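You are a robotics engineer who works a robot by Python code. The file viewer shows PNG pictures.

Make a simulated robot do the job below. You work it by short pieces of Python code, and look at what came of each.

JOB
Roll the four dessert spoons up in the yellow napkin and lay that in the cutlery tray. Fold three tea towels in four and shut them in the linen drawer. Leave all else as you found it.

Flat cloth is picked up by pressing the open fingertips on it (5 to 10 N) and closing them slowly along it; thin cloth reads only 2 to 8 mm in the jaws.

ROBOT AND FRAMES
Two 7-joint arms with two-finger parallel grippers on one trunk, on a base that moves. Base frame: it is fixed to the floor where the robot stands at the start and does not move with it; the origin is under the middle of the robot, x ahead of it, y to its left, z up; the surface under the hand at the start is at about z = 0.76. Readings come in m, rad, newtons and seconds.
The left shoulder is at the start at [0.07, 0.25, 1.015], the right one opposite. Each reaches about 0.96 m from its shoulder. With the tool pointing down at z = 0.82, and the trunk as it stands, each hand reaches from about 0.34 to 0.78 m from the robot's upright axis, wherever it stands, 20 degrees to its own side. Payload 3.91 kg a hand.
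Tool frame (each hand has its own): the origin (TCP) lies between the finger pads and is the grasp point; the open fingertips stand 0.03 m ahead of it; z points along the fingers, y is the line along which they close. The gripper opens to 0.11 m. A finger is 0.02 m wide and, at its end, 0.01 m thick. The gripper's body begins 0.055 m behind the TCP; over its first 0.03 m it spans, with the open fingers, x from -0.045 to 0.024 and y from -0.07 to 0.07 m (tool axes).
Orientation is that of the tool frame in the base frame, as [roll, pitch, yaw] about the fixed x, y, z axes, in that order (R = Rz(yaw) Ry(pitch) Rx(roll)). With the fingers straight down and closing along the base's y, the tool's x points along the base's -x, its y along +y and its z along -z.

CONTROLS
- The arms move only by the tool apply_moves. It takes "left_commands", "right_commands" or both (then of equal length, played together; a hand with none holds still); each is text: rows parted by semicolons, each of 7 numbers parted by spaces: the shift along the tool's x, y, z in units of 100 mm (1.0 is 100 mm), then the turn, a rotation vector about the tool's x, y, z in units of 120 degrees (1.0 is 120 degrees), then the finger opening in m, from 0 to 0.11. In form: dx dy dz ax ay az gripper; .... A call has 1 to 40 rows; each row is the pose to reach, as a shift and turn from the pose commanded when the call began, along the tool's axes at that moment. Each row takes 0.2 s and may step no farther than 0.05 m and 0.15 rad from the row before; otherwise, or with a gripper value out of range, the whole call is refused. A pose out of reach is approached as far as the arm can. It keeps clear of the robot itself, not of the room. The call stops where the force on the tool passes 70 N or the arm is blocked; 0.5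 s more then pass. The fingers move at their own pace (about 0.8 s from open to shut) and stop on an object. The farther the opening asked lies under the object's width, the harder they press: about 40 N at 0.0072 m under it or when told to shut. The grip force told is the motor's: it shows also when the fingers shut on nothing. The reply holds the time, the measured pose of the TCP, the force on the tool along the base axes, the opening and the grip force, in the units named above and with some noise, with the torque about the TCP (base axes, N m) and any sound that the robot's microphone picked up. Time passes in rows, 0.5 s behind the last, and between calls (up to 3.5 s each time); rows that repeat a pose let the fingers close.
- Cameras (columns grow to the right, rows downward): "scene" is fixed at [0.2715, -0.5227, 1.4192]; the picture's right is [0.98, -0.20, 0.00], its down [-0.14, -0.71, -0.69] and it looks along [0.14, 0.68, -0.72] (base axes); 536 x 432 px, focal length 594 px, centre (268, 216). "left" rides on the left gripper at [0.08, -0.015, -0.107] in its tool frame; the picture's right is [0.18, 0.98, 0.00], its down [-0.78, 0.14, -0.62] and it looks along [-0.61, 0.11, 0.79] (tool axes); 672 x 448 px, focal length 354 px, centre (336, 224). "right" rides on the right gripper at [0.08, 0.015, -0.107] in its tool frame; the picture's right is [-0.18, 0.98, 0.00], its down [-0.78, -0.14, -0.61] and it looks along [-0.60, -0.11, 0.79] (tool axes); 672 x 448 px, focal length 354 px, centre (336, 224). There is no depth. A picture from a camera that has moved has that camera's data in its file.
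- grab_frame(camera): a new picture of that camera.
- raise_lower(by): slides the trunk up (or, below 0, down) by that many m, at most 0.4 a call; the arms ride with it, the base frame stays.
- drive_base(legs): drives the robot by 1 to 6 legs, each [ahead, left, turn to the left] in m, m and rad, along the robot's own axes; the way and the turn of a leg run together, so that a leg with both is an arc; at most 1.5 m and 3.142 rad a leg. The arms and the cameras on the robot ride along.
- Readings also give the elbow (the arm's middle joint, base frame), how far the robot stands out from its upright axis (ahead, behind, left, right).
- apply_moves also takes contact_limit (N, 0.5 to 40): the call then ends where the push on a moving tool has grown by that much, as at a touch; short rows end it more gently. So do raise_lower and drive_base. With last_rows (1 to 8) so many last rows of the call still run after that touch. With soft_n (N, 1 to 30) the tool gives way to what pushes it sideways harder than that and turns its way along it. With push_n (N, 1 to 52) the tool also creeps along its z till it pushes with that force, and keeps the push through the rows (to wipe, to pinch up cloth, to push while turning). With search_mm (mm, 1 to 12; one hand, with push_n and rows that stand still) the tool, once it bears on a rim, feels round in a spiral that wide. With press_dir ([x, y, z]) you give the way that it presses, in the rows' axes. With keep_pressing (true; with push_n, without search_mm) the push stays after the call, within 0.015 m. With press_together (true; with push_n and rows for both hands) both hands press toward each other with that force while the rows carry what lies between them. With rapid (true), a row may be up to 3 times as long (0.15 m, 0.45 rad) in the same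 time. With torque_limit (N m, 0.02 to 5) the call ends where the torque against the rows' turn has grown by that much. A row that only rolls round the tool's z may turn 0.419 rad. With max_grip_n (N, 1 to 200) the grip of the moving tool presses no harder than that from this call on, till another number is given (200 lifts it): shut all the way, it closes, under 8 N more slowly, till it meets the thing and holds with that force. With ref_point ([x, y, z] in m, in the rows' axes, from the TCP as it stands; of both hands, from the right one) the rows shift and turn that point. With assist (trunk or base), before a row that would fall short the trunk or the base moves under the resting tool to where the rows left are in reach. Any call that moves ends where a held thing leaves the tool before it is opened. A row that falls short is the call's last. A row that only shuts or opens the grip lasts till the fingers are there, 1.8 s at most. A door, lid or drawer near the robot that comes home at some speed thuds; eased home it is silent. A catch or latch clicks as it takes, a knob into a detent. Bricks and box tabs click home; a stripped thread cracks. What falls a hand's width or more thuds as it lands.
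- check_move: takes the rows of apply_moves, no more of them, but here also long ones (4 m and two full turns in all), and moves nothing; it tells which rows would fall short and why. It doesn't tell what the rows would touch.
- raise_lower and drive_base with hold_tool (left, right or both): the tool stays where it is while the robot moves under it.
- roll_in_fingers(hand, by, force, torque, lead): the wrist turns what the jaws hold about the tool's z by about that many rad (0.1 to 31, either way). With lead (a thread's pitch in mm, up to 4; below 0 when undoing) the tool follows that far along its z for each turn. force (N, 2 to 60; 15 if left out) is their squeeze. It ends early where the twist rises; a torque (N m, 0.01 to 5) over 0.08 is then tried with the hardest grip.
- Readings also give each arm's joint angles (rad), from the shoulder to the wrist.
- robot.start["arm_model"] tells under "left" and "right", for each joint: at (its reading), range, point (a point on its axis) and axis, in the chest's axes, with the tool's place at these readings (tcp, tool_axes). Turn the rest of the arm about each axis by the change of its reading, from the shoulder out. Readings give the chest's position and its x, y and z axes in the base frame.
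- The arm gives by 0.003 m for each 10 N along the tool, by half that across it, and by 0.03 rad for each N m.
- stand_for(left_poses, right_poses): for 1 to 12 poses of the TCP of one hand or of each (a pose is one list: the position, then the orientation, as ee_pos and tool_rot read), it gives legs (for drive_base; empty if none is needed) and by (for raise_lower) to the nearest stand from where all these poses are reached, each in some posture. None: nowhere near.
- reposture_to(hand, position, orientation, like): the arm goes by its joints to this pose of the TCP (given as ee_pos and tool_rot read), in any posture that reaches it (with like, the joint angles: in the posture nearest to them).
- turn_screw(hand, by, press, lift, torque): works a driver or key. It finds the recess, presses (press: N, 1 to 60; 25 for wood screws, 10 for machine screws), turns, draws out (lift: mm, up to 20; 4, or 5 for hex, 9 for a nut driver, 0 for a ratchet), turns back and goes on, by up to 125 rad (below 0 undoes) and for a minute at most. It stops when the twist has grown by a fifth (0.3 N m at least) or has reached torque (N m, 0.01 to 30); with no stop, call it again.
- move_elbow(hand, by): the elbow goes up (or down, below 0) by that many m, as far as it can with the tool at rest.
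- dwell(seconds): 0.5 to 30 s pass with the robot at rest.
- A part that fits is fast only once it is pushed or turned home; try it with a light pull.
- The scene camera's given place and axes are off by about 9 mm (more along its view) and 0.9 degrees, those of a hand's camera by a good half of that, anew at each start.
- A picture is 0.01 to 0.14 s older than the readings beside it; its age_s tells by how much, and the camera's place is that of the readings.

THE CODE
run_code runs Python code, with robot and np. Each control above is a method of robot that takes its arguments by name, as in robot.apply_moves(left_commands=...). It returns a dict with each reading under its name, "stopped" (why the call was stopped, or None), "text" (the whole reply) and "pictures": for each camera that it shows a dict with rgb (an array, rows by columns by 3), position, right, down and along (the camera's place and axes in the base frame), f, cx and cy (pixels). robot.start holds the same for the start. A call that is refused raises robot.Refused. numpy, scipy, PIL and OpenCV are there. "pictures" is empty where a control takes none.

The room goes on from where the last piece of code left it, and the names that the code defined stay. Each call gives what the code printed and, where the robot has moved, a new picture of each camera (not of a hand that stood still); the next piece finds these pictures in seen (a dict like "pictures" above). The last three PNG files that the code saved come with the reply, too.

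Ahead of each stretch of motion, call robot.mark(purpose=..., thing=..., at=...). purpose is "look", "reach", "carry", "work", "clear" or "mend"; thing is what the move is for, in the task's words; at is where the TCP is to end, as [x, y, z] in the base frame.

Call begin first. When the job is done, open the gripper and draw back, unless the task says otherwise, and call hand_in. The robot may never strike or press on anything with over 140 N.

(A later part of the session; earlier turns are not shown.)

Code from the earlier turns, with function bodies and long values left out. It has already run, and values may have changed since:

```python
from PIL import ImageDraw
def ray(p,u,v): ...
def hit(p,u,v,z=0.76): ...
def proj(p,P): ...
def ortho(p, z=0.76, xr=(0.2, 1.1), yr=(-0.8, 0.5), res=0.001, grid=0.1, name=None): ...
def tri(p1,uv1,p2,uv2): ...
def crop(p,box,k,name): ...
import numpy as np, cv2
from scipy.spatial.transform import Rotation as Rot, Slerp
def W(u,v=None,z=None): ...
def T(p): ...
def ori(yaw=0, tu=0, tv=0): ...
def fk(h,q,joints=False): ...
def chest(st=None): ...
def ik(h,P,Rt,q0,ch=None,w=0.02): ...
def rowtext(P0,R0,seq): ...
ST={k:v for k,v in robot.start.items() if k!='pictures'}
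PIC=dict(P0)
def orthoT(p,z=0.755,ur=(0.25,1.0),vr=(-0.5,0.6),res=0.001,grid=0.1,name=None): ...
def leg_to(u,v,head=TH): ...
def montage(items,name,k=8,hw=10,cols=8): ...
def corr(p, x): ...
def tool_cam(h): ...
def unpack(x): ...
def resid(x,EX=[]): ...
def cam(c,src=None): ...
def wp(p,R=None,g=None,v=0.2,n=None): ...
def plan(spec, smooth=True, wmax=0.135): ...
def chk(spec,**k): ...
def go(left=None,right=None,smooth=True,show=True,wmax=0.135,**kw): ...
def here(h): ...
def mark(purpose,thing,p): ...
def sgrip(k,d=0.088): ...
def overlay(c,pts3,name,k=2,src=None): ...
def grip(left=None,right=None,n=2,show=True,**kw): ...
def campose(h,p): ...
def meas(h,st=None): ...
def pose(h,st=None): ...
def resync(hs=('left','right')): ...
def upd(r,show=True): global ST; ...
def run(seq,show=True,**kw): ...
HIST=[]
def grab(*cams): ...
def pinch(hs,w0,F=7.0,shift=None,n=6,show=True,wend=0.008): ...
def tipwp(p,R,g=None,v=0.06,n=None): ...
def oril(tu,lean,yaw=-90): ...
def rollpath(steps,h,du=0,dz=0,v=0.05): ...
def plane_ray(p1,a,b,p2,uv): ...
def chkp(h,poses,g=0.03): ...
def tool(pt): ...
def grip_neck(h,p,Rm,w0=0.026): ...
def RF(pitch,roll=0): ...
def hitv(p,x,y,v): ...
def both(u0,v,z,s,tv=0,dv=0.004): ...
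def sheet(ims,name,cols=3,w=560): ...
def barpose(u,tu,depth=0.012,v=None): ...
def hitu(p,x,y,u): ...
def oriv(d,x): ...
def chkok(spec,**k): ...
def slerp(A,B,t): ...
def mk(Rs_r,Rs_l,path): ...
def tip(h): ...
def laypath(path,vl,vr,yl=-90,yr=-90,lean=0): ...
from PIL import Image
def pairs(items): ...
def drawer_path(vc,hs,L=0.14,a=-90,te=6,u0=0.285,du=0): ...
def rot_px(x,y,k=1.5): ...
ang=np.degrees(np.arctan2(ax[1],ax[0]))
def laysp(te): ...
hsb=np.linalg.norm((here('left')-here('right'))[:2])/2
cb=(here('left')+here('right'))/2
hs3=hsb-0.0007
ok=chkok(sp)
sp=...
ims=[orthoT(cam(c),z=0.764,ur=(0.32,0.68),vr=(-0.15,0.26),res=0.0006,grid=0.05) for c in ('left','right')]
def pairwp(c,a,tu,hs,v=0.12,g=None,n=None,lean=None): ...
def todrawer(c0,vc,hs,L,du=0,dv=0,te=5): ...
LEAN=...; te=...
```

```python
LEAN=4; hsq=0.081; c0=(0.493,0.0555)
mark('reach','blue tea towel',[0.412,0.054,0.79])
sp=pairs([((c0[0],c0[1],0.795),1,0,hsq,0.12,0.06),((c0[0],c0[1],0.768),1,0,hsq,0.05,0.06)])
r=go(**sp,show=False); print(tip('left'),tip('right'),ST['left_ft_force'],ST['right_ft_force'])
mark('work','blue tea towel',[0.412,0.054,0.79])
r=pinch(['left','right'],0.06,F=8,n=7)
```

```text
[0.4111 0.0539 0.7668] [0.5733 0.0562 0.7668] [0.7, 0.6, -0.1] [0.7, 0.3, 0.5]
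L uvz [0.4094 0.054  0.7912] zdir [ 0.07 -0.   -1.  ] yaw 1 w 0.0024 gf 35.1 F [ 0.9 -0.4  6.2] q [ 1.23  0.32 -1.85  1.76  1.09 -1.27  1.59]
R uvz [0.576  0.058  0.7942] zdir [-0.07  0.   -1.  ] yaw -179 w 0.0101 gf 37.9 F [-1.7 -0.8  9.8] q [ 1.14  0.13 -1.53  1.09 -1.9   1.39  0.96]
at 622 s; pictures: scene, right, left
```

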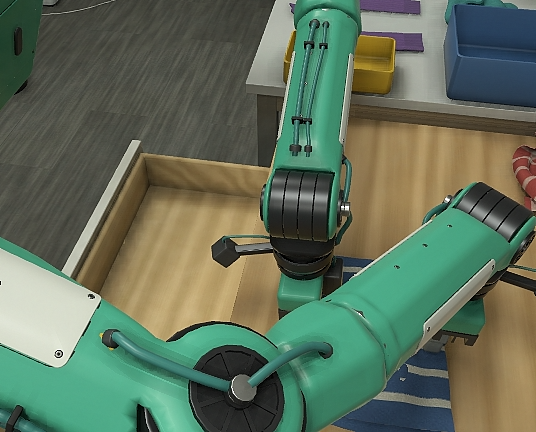

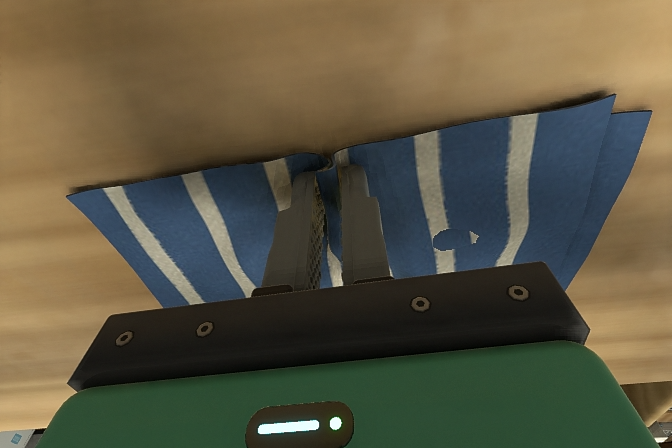

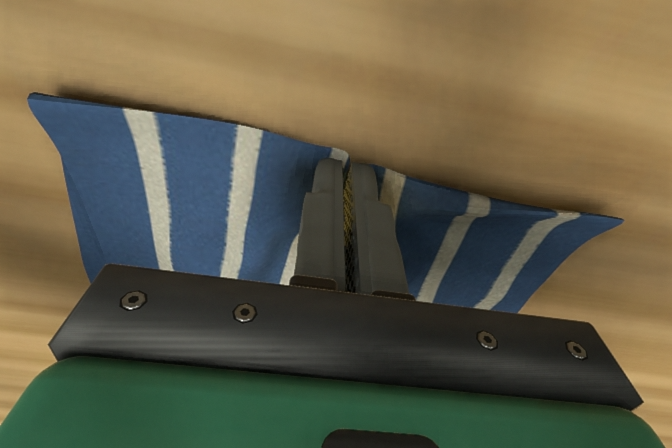

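```python
hsq=0.0818
mark('work','blue tea towel',[0.41,0.055,0.94])
LEAN=5; s1=pairs([((c0[0],c0[1],0.795),1,0,hsq,0.08)])
LEAN=9; s2=pairs([((c0[0],c0[1],0.91),0,0,hsq,0.12)])
r=go(left=s1['left']+s2['left'],right=s1['right']+s2['right'],max_grip_n=30)
```

```text
L uvz [0.405  0.0566 0.9395] zdir [ 0.16  0.01 -0.99] yaw -0 w 0.0024 gf 35.6 F [-0.1  0.4  0.2] q [ 1.43  0.36 -1.72  2.    1.2  -1.47  1.68]
R uvz [0.5799 0.0567 0.9374] zdir [-0.16 -0.   -0.99] yaw -180 w 0.01 gf 37.9 F [-0.9 -0.2 -0.5] q [ 1.31  0.17 -1.43  1.2  -1.72  1.65  1.02]
at 624 s; pictures: scene, right, left
```

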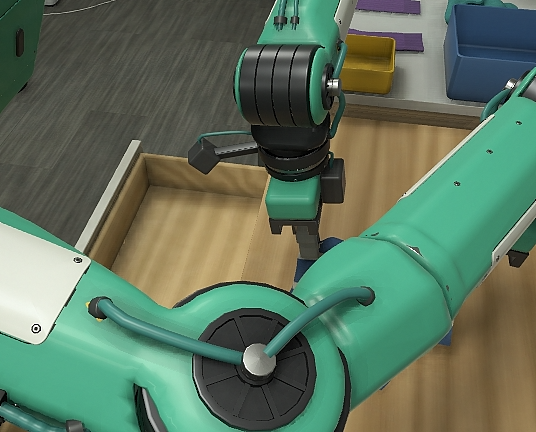

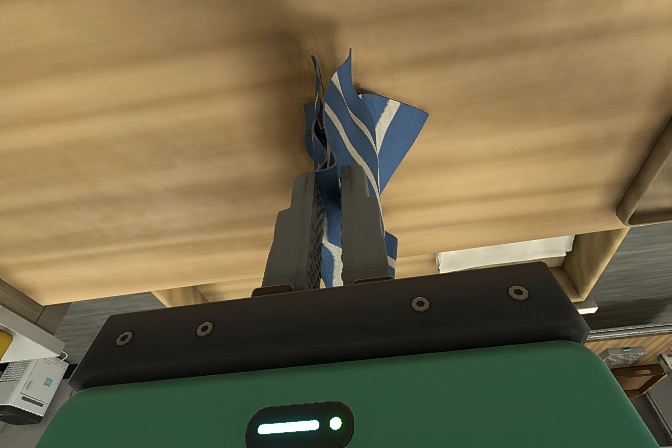

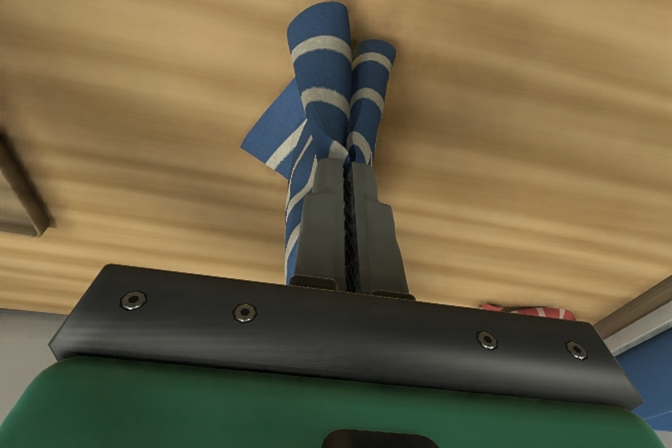

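```python
grab(); pl=cam('left'); pr=cam('right')
a=crop(pl,(220,0,410,290),4,'/tmp/c.png'); b=crop(pr,(280,30,450,290),4,'/tmp/c.png')
S=Image.new('RGB',(a.width+b.width,1160)); S.paste(a,(0,0)); S.paste(b,(a.width,0)); S.save('/tmp/c.png')
p,e=tri(pl,(241,147),pr,(428,114)); print(T(p),e)
```

```text
[ 0.5145 -0.0204  0.7613] 0.0004356743719523981
at 625 s; pictures: c.png
```

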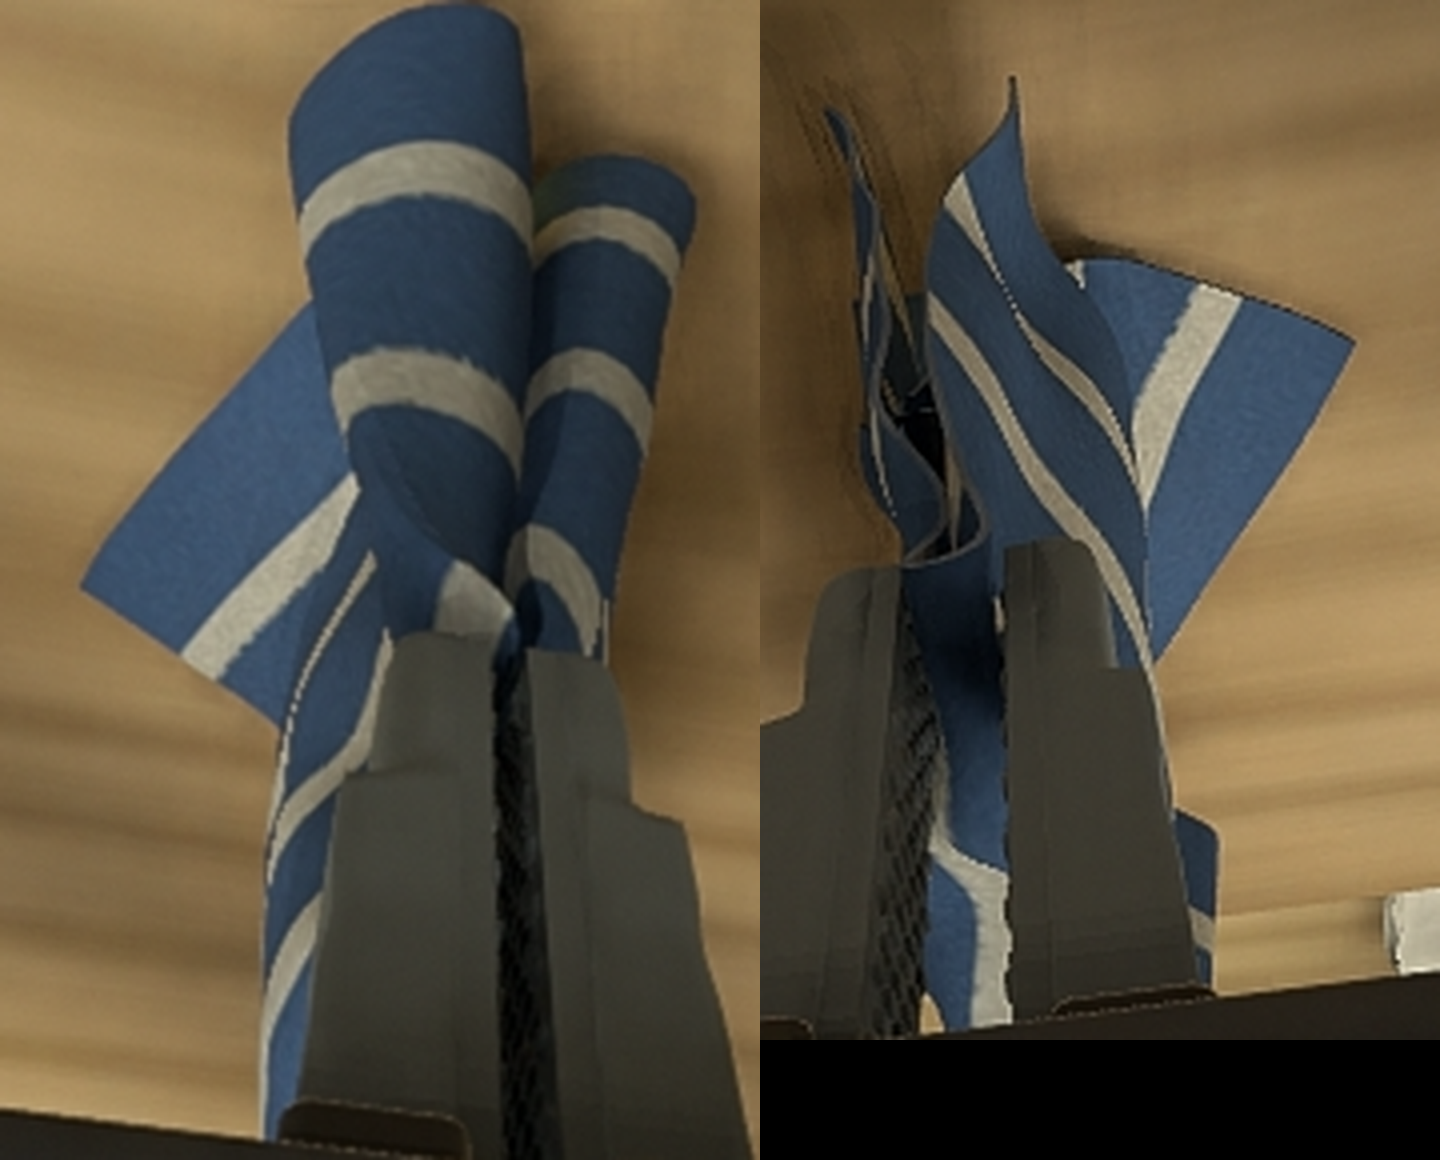

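```python
LEAN=7
mark('mend','blue tea towel',[0.46,0.24,0.83])
sp=pairs([((0.515,0.11,0.895),0,0,hsq,0.12),((0.535,0.18,0.84),0,0,hsq,0.15),((0.545,0.235,0.795),0,0,hsq,0.12),((0.545,0.24,0.795),0,0,hsq,0.05,0.03,3),((0.545,0.25,0.86),0,0,0.095,0.18,0.042)])
if chkok(sp): r=go(**sp,max_grip_n=200)
grab()
ims=[orthoT(cam(c),z=0.762,ur=(0.35,0.75),vr=(-0.08,0.35),res=0.0007,grid=0.05) for c in ('left','right','scene')]
sheet(ims,'/tmp/s.png',cols=3,w=614)
```

```text
15 rows: right hand would fall short: row 8, 9, 10, 11, 12, 13, 14, 15 (row 8: joint 2 at its end (1 is at the shoulder); short by 0.01 m and 0.0 rad; no clear posture reaches the last pose from here; it does with the base 0.071 m ahead and 0.071 to the left; with assist the robot looks for a place from which the rows are in reach)
at 625 s; pictures: scene, s.png
```

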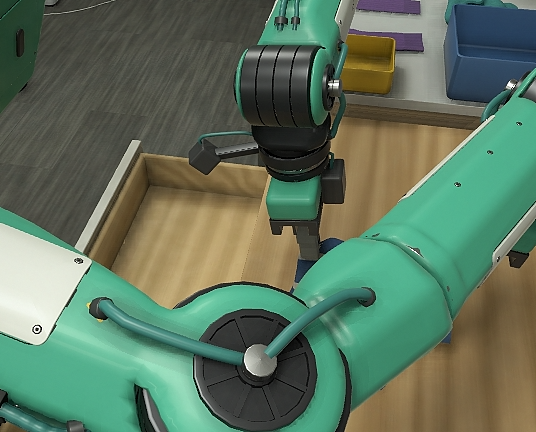

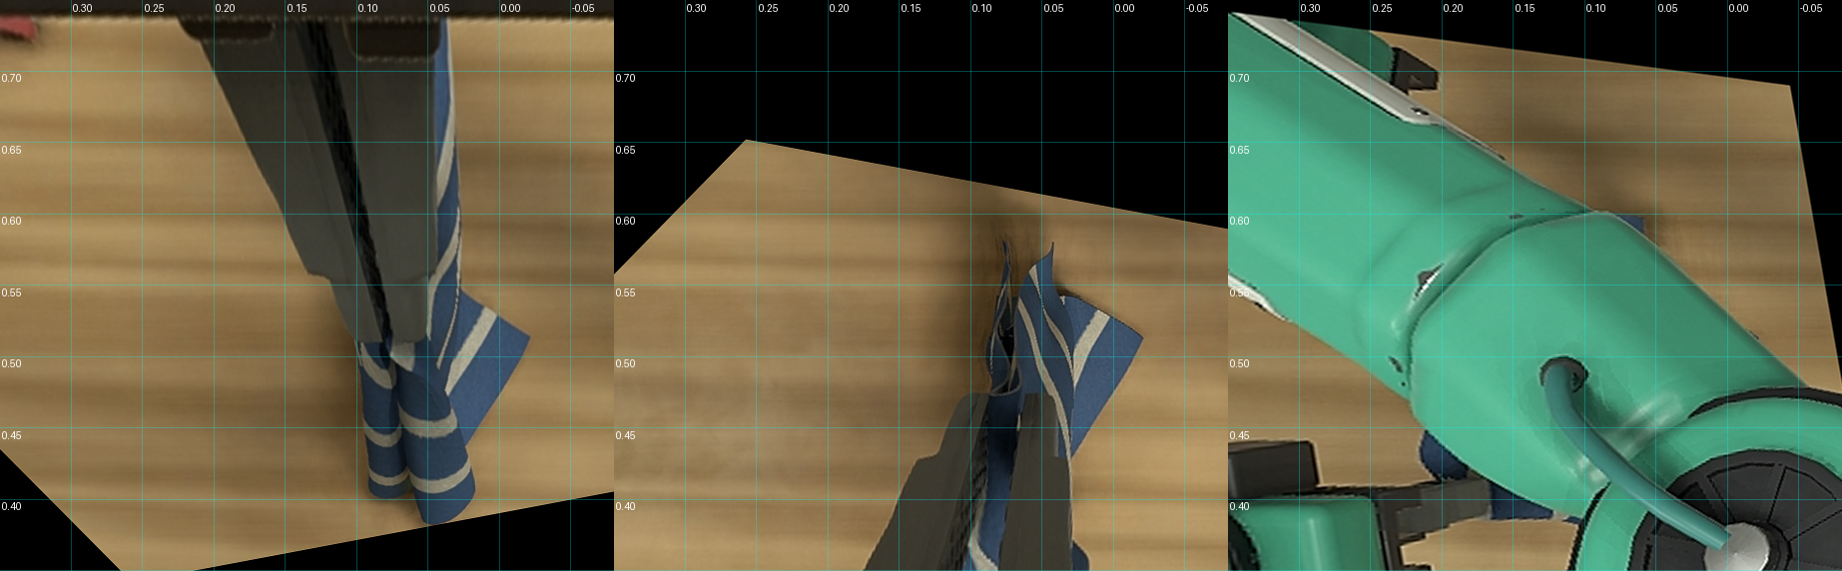

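```python
LEAN=5
done=False
for ue,ve in ((0.485,0.195),(0.47,0.19),(0.46,0.18)):
    sp=pairs([((0.49,0.095,0.895),0,0,hsq,0.12),(((0.49+ue)/2,ve-0.045,0.845),0,0,hsq,0.15),((ue,ve-0.005,0.80),0,0,hsq,0.12),((ue,ve,0.80),0,0,hsq,0.05,0.03,3),((ue-0.005,ve-0.005,0.86),0,0,0.095,0.18,0.042)])
    if chkok(sp): r=go(**sp,max_grip_n=200); done=True; print(ue,ve); break
grab()
ims=[orthoT(cam(c),z=0.762,ur=(0.3,0.7),vr=(-0.08,0.35),res=0.0007,grid=0.05) for c in ('left','right','scene')]
sheet(ims,'/tmp/s.png',cols=3,w=614)
```

```text
13 rows: every row is in reach
L uvz [0.3802 0.1881 0.8895] zdir [ 0.09  0.   -1.  ] yaw 0 w 0.0427 gf 0.0 F [-0.7 -0.4 -0.2] q [ 1.38  0.71 -1.82  2.16  1.14 -1.34  1.53]
R uvz [0.5782 0.187  0.8889] zdir [-0.09 -0.   -1.  ] yaw 180 w 0.0424 gf 0.1 F [ 0.2  0.6 -0.1] q [ 1.27 -0.16 -1.49  0.86 -1.8   1.52  1.02]
0.485 0.195
at 628 s; pictures: scene, right, left, s.png
```

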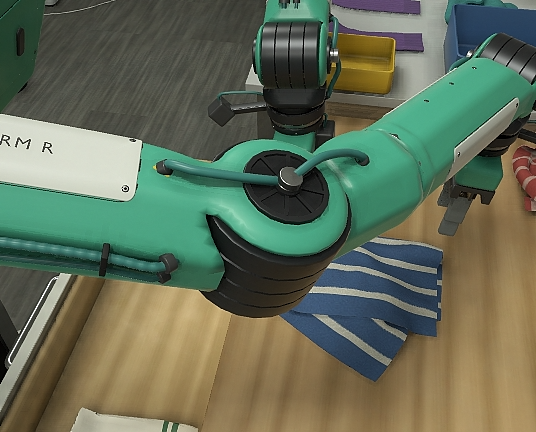

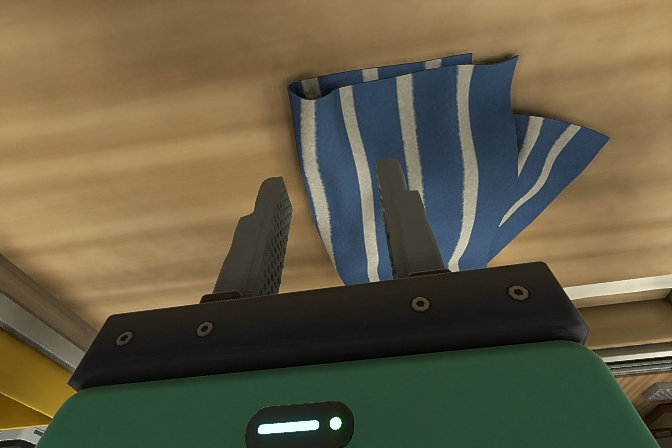

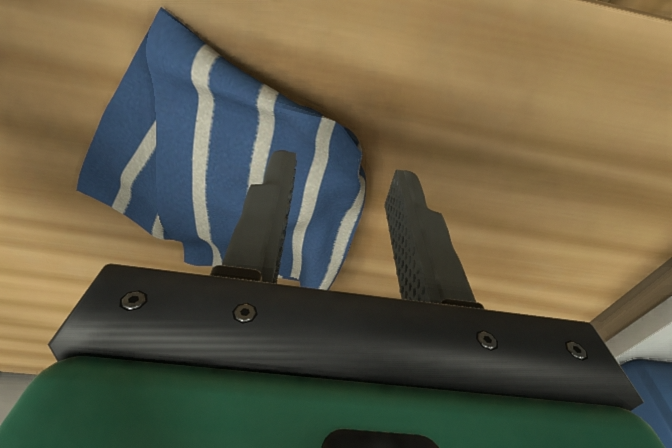

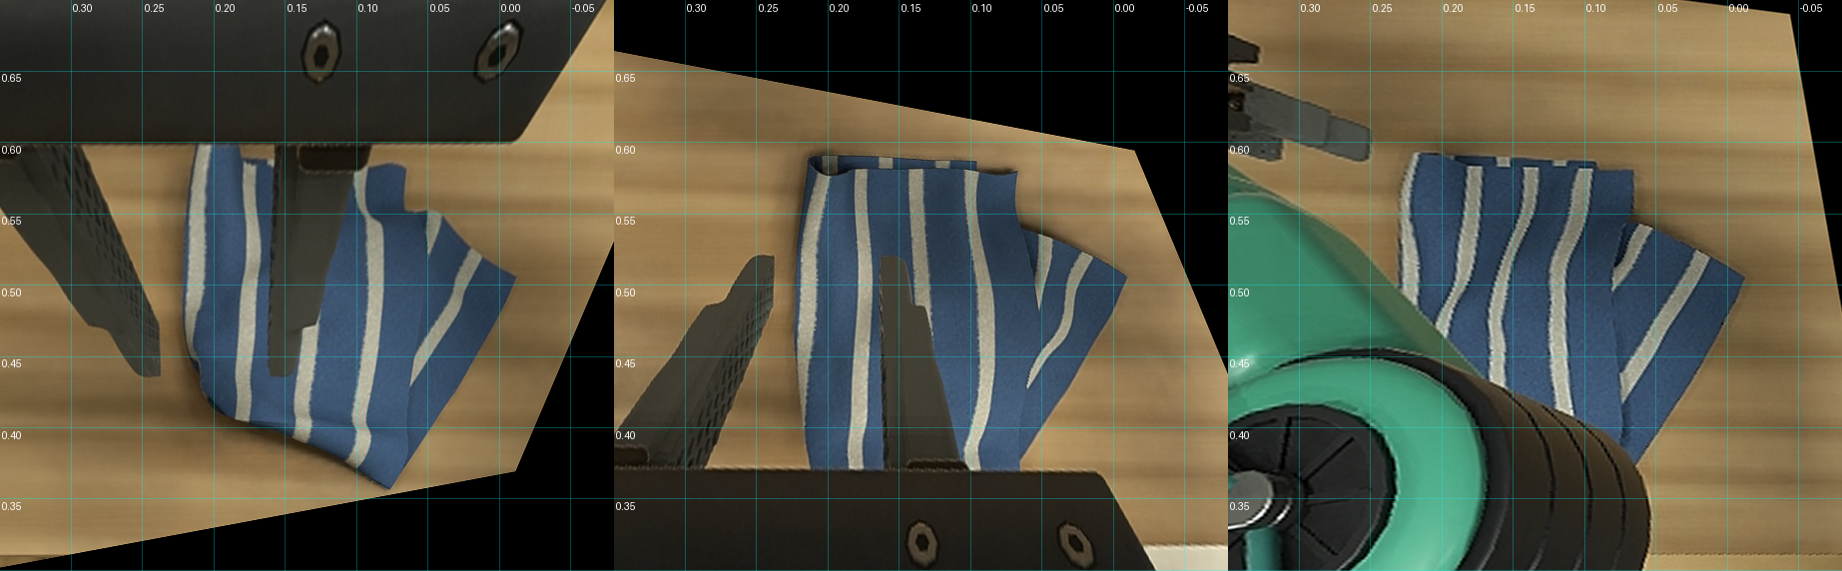

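```python
pr=cam('right'); pl=cam('left')
K=(T(hit(pr,610,137,0.7615))+T(hit(pl,77,189,0.7615)))/2; print(K,T(hit(pr,610,137,0.7615)))
eL=np.array([np.cos(np.radians(150.5)),np.sin(np.radians(150.5))]); eS=np.array([np.cos(np.radians(61)),np.sin(np.radians(61))])
G=K[:2]+0.034*eL+0.018*eS; print(G)
mark('mend','blue tea towel',[G[0],G[1],0.79])
Rw=[wp([0.535,0.09,0.875],ori(-150),0.044,0.2),wp([G[0],G[1],0.835],ori(-120),0.044,0.2),wp([G[0],G[1],0.7945],ori(-120),0.044,0.07)]
Lw=[wp([0.41,0.27,0.94],ori(-35,0,-20),0.04,0.2),wp([0.48,0.33,0.985],ori(-70,0,-50),0.04,0.2),wp([0.53,0.35,1.0],ori(-90,0,-68),0.04,0.2)]
if chkok(dict(left=Lw,right=Rw)):
    r=go(left=Lw,right=Rw,show=False); print(here('right'),ST['right_ft_force'])
    r=pinch(['right'],0.044,F=7,n=6)
```

```text
[ 0.5061 -0.0105  0.7615] [ 0.5069 -0.0095  0.7615]
[0.4852 0.022 ]
16 rows: every row is in reach
[0.4849 0.0217 0.7939] [-0.7, -0.5, 0.1]
R uvz [0.4843 0.0206 0.7925] zdir [ 0.  0. -1.] yaw -120 w 0.0021 gf 29.2 F [1.1 0.5 6.2] q [ 1.16  0.34 -1.68  1.54 -1.97  1.32  0.23]
at 636 s; pictures: scene, right, left
```

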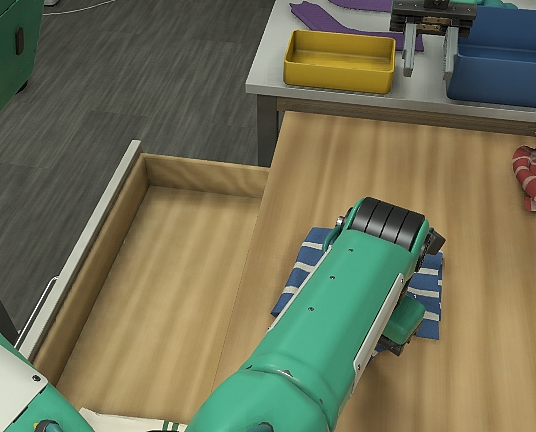

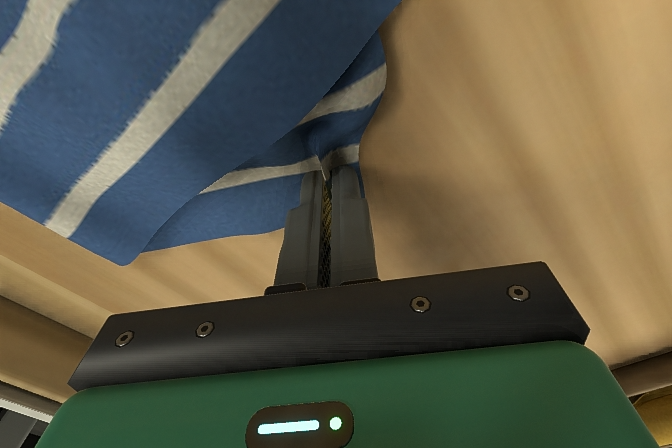

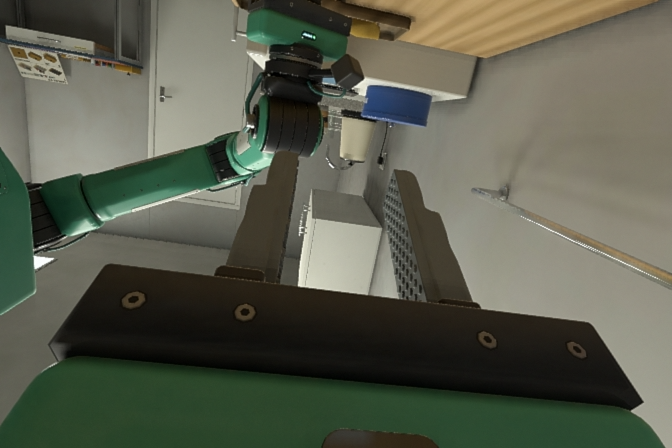

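```python
Rw=[wp([0.487,0.025,0.85],ori(-118),v=0.12),wp([0.53,0.06,1.05],ori(-105),v=0.22),wp([0.575,0.09,1.285],ori(-95,5),v=0.2)]
mark('mend','blue tea towel',[0.575,0.09,1.285])
if chkok(dict(right=Rw)): r=go(right=Rw,max_grip_n=30)
print(T(ST['right_elbow']))
```

```text
15 rows: every row is in reach
R uvz [0.5755 0.0942 1.2824] zdir [ 0.08 -0.01 -1.  ] yaw -95 w 0.0021 gf 29.3 F [-0.  -0.5 -0.3] q [ 1.91  0.1  -1.45  1.17 -1.4   1.8  -0.38]
[ 0.3869 -0.2184  1.3727]
at 641 s; pictures: scene, right
```

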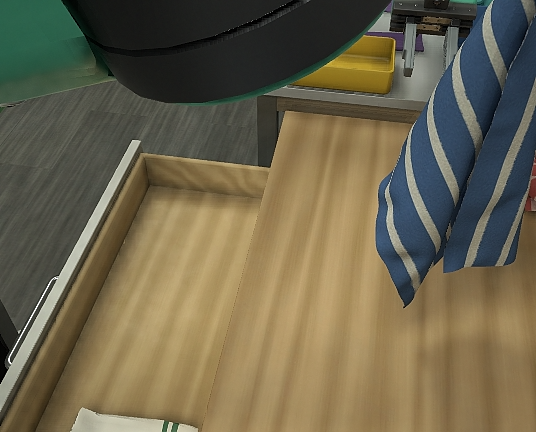

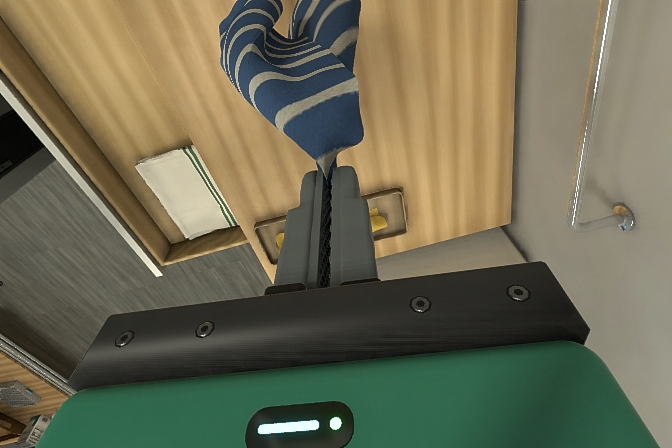

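```python
grab(); HB2=len(HIST)-1
Image.fromarray(PIC['left']['rgb']).rotate(180).resize((1008,672),Image.LANCZOS).save('/tmp/l.png')
Image.fromarray(PIC['right']['rgb']).save('/tmp/r.png'); Image.fromarray(PIC['scene']['rgb']).save('/tmp/sc.png')
```

```text
at 643 s; pictures: l.png, r.png, sc.png
```

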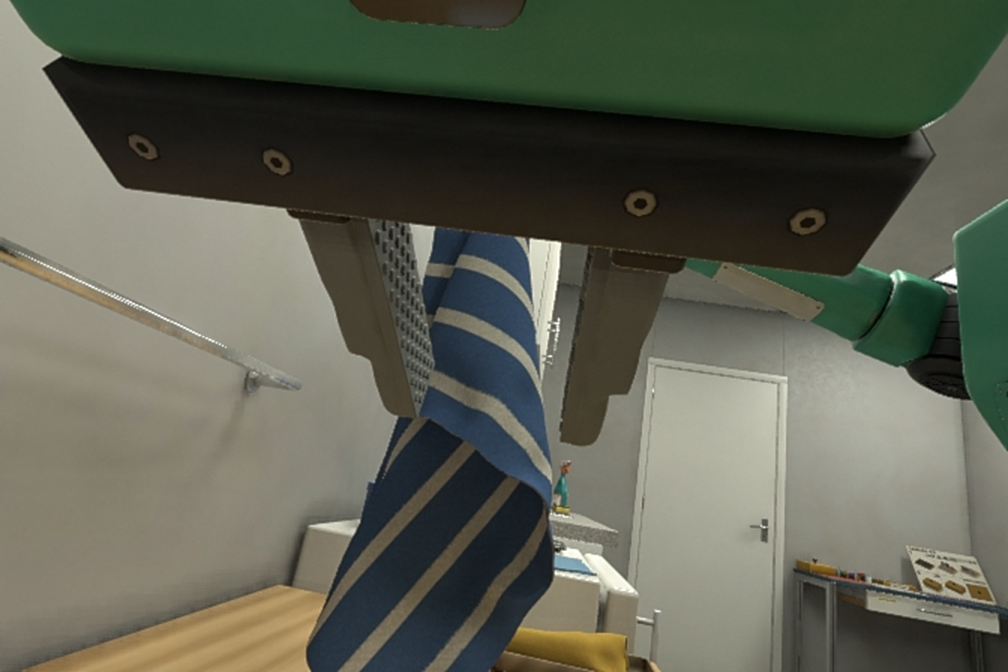

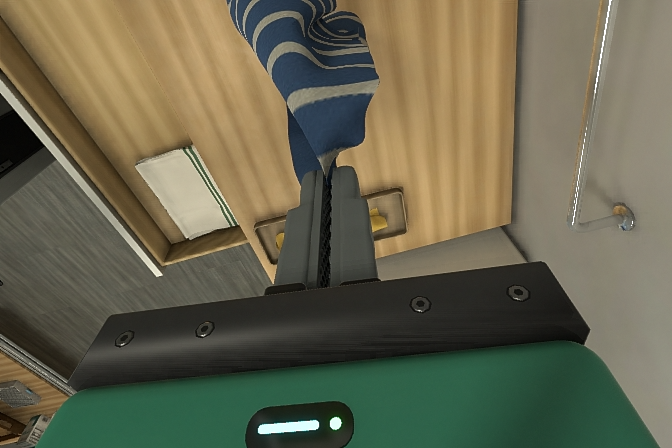

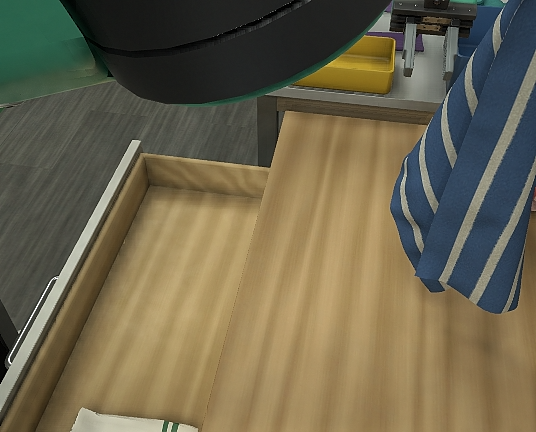

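```python
grab(); HB2=len(HIST)-1; pl=cam('left'); ps=cam('scene'); pr=cam('right')
Image.fromarray(PIC['left']['rgb']).rotate(180).resize((1008,672),Image.LANCZOS).save('/tmp/l.png')
Image.fromarray(PIC['right']['rgb']).save('/tmp/r.png'); Image.fromarray(PIC['scene']['rgb']).save('/tmp/sc.png')
o=T(pl['position']); tr=tip('right'); print(o,tr)
for nm,px in [('D',rot_px(420,416)),('fold',rot_px(547,500))]:
    d=T(ray(pl,*px))
    for v in (0.22,0.19,0.16,0.13):
        q=o+d*(v-o[1])/d[1]; print(nm,q.round(3),np.linalg.norm(q-tr).round(3),proj(pr,W(q)[None])[0].round(0))
```

```text
[0.5118 0.4789 0.9631] [0.5781 0.094  1.2525]
D [0.576 0.22  0.991] 0.29 [[265. -93.]]
D [0.584 0.19  0.995] 0.275 [[286. -53.]]
D [0.591 0.16  0.998] 0.263 [[305. -16.]]
D [0.598 0.13  1.001] 0.255 [[322.  17.]]
fold [0.509 0.22  0.963] 0.324 [[199. -65.]]
fold [0.508 0.19  0.963] 0.313 [[214. -26.]]
fold [0.508 0.16  0.963] 0.305 [[228.   8.]]
fold [0.508 0.13  0.963] 0.3 [[240.  39.]]
at 647 s; pictures: l.png, r.png, sc.png
```

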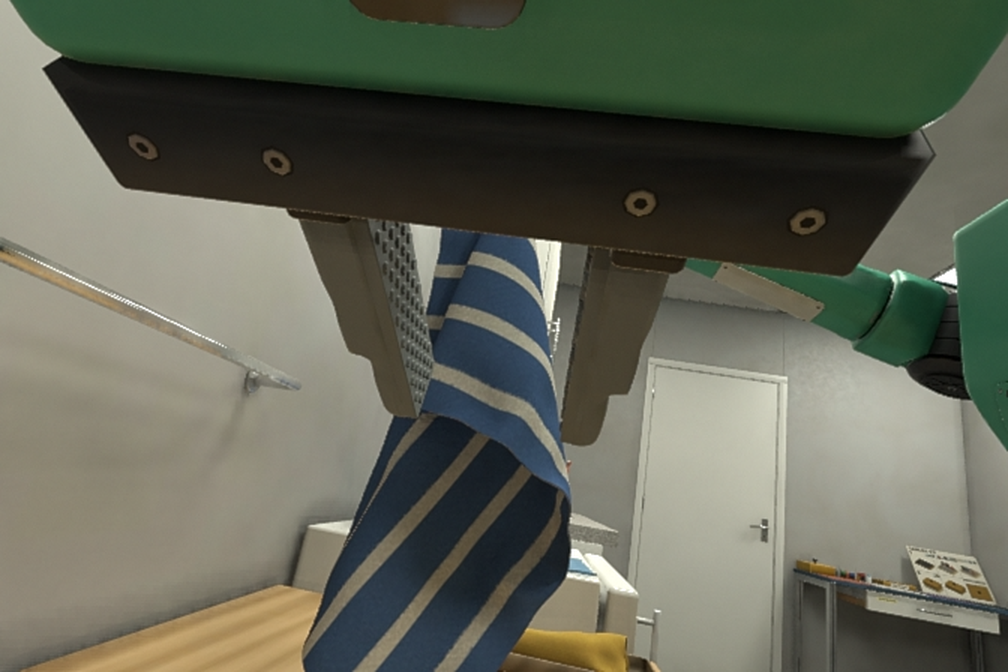

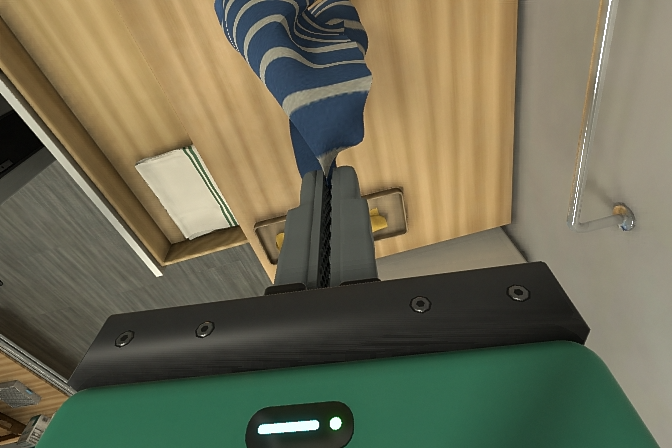

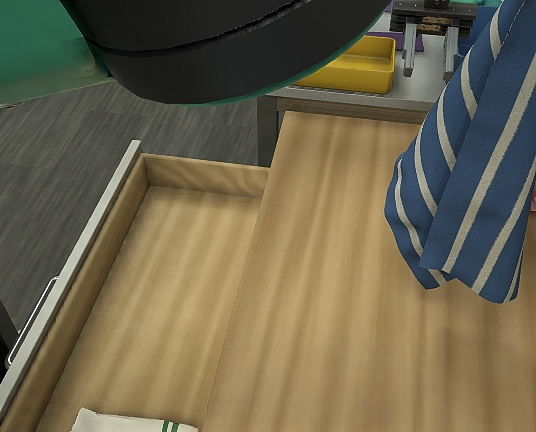

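```python
Rw=[tipwp([0.585,0.094,1.262],ori(-12,-7),v=0.1)]
mark('mend','blue tea towel',Rw[0]['p'])
if chkok(dict(right=Rw)): r=go(right=Rw,wmax=0.105)
print(T(ST['right_elbow']))
```

```text
11 rows: every row is in reach
R uvz [0.5907 0.0963 1.2895] zdir [-0.13 -0.   -0.99] yaw -12 w 0.0024 gf 29.0 F [-0.6  0.1 -0.5] q [ 1.96 -0.   -1.58  0.88 -1.14  1.88 -1.98]
[ 0.3775 -0.1794  1.3884]
at 650 s; pictures: scene, right
```

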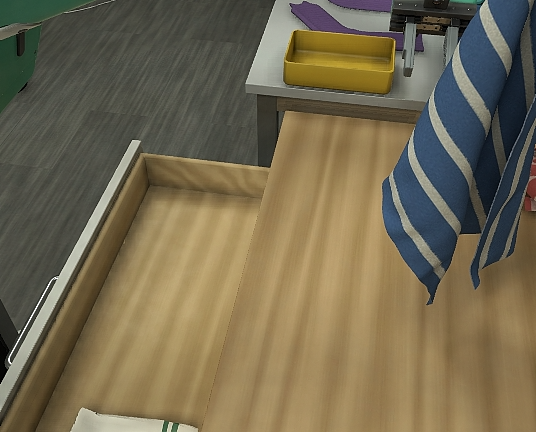

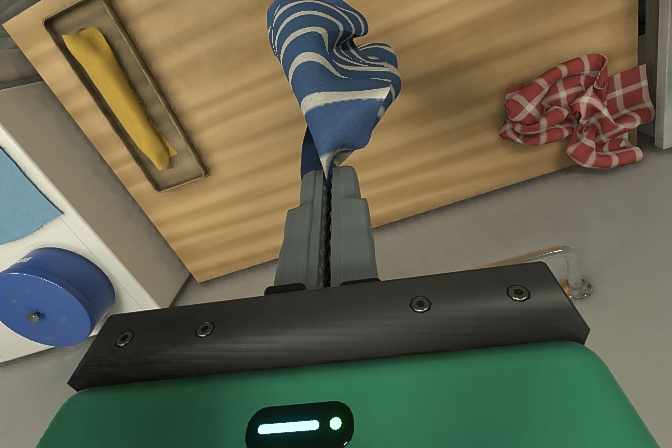

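```python
def views():
    grab()
    Image.fromarray(PIC['left']['rgb']).save('/tmp/l.png'); Image.fromarray(PIC['right']['rgb']).save('/tmp/r.png'); Image.fromarray(PIC['scene']['rgb']).save('/tmp/sc.png')
    return cam('left'),cam('right'),cam('scene')
pl,pr,ps=views()
```

```text
at 653 s; pictures: l.png, r.png, sc.png
```

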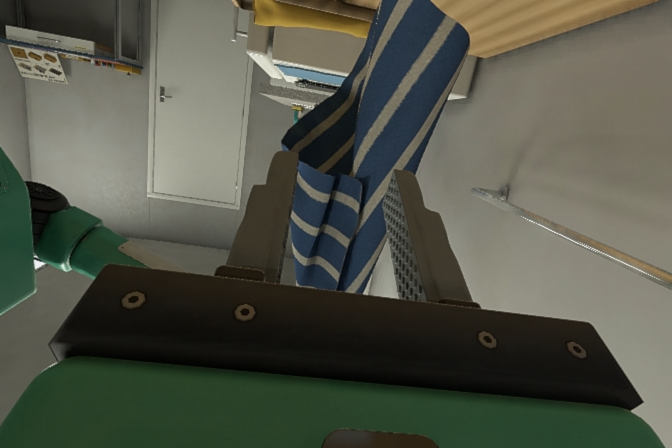

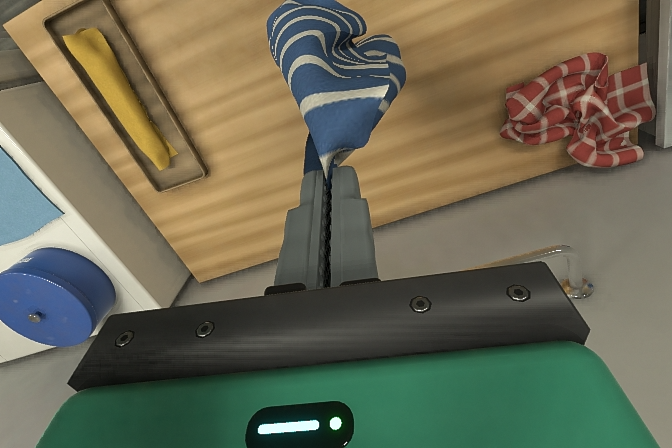

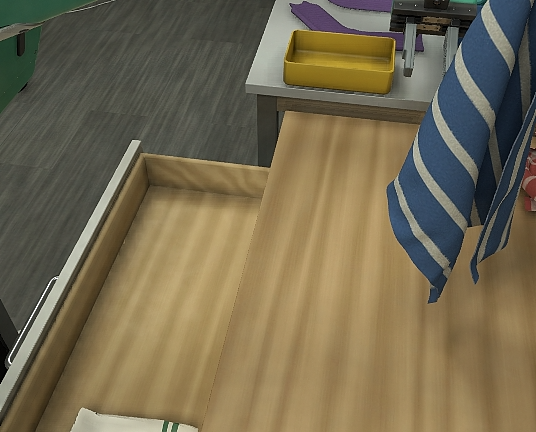

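```python
grab(); HRED=len(HIST)-1; pl=cam('left'); pr=cam('right'); ps=cam('scene')
a=crop(pl,(260,90,420,300),5,'/tmp/c.png'); b=crop(pr,(255,0,425,180),5,'/tmp/c.png')
S=Image.new('RGB',(a.width+b.width,1050)); S.paste(a,(0,0)); S.paste(b,(a.width,0)); S.save('/tmp/c.png')
```

```text
at 655 s; pictures: c.png
```

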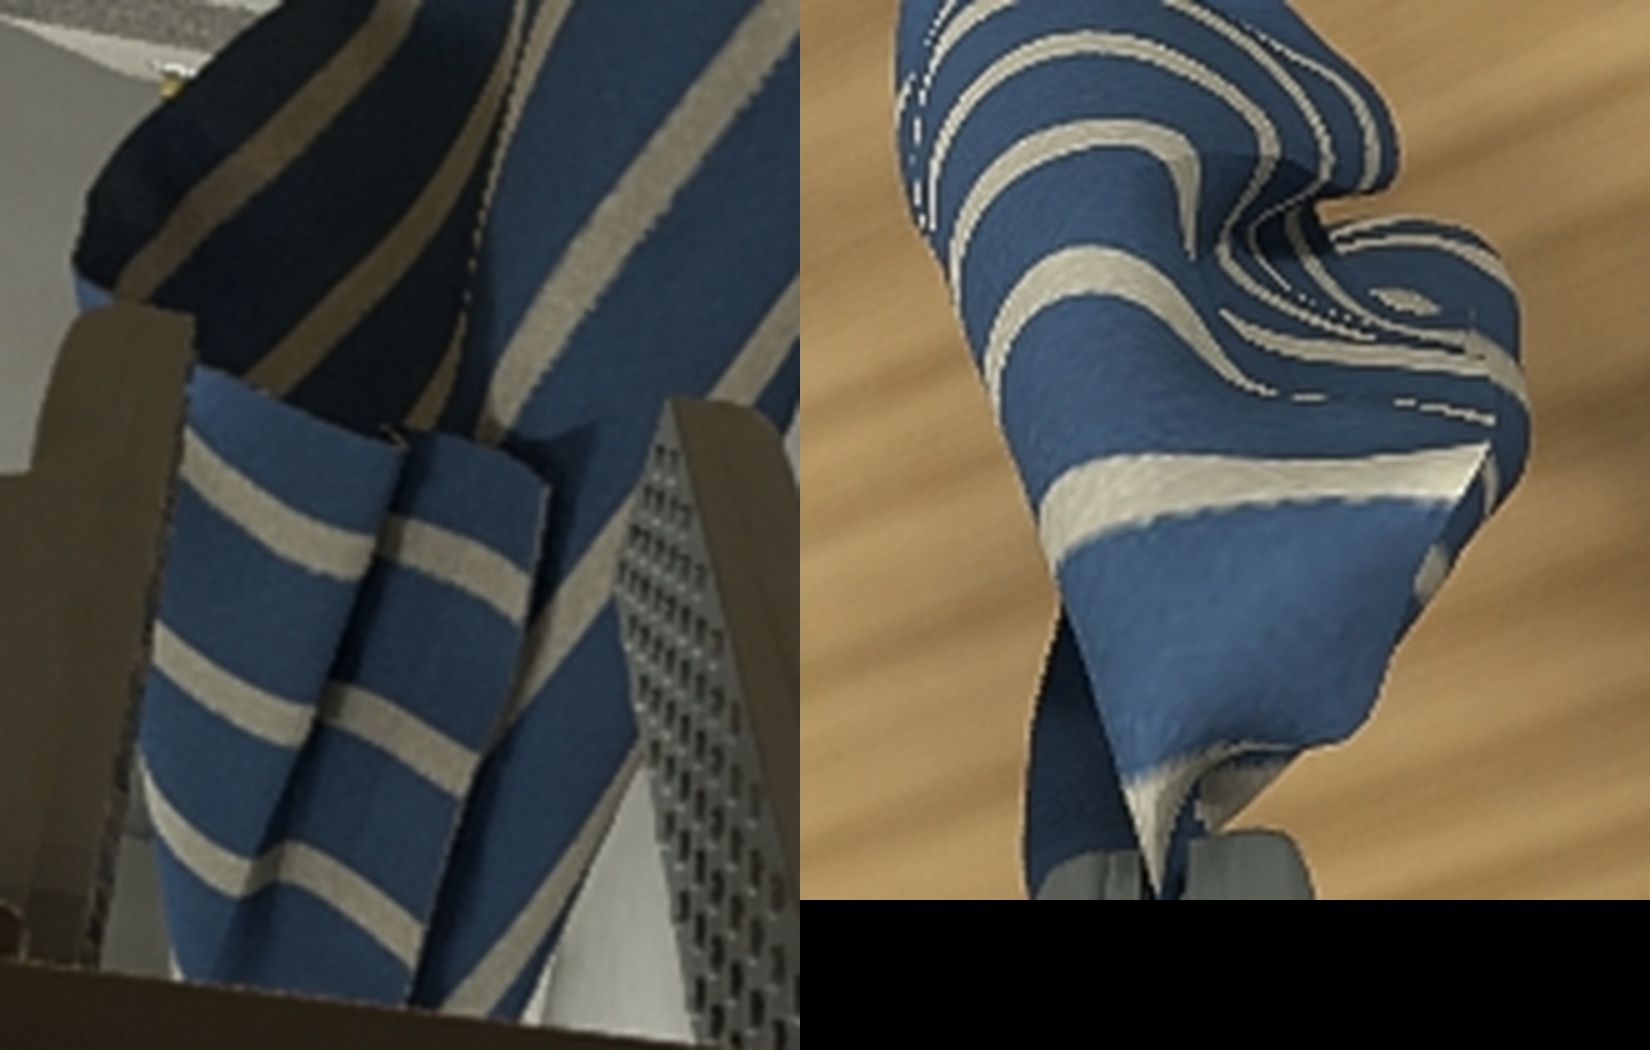

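```python
o=T(pl['position']); tr=tip('right')
im=crop(pr,(255,0,425,180),5,'/tmp/c.png'); D=ImageDraw.Draw(im)
for nm,px,col in [('D',(370,187.4),'red'),('mid',(347,177),'lime'),('pleat',(341,180),'yellow'),('fold',(275,142),'cyan'),('st2',(260+470/5,90+775/5),'magenta')]:
    d=T(ray(pl,*px))
    for v in (0.18,0.16,0.14,0.12,0.10,0.08):
        q=o+d*(v-o[1])/d[1]; uv=proj(pr,W(q)[None])[0][0]; x,y=(uv[0]-255)*5,uv[1]*5
        D.ellipse([x-4,y-4,x+4,y+4],fill=col); D.text((x+5,y),f'{v}',fill=col)
        if v in (0.14,0.12): print(nm,q.round(3),np.linalg.norm(q-tr).round(3))
im.save('/tmp/c.png')
```

```text
D [0.578 0.14  1.02 ] 0.244
D [0.582 0.12  1.023] 0.238
mid [0.554 0.14  1.013] 0.253
mid [0.556 0.12  1.016] 0.247
pleat [0.549 0.14  1.017] 0.25
pleat [0.551 0.12  1.02 ] 0.244
fold [0.482 0.14  0.992] 0.291
fold [0.48  0.12  0.993] 0.288
st2 [0.573 0.14  1.081] 0.185
st2 [0.577 0.12  1.088] 0.174
at 655 s; pictures: c.png
```

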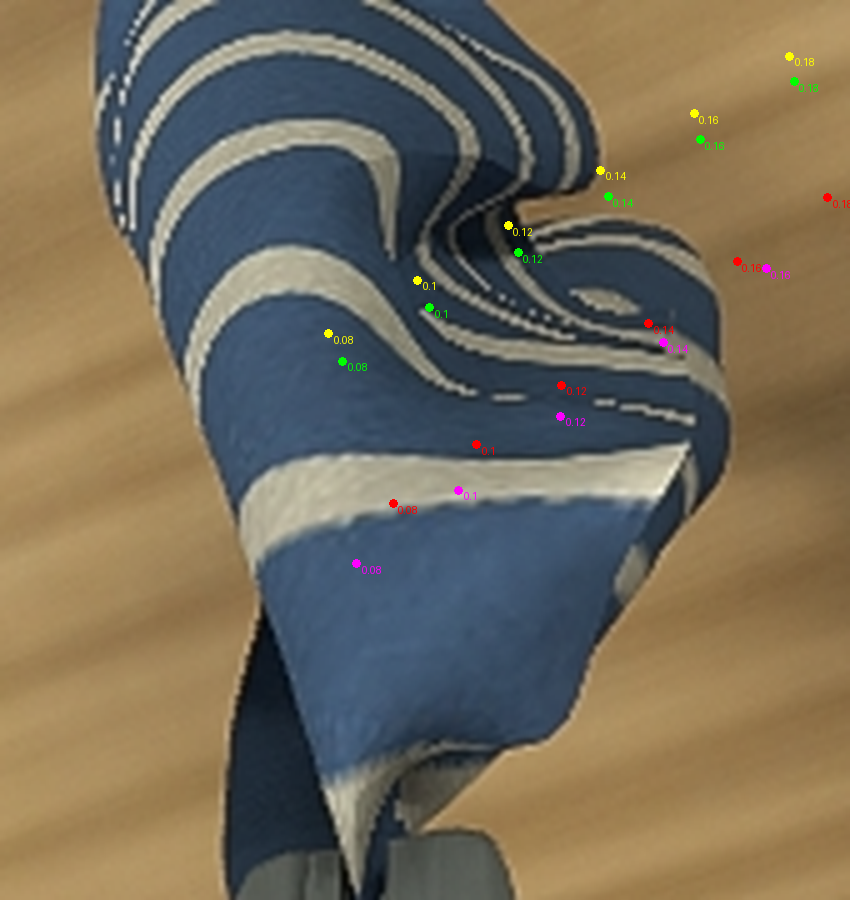

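```python
Rl2=Rot.from_euler('z',-30,degrees=True).as_matrix()@ori(-90,0,-75); zl=T(Rl2[:,2])
E=np.array([0.577,0.1455,1.040]); Gl=E-0.003*zl
mark('mend','blue tea towel',Gl)
Lw=[wp(Gl-0.11*zl+[-0.015,0.01,-0.02],Rot.from_euler('z',-20,degrees=True).as_matrix()@ori(-90,0,-73),0.03,0.16),wp(Gl-0.048*zl,Rl2,0.026,0.1)]
if chkok(dict(left=Lw+[wp(Gl,Rl2)])): r=go(left=Lw,show=False)
grab(); pl=cam('left'); pr=cam('right'); ps=cam('scene')
def two(bl=(270,40,450,290),br=(280,0,480,200)):
    a=crop(pl,bl,4,'/tmp/c.png'); b=crop(pr,br,5,'/tmp/c.png')
    S=Image.new('RGB',(a.width+b.width,max(a.height,b.height))); S.paste(a,(0,0)); S.paste(b,(a.width,0)); S.save('/tmp/c.png')
two()
```

```text
11 rows: every row is in reach
at 658 s; pictures: scene, left, c.png
```

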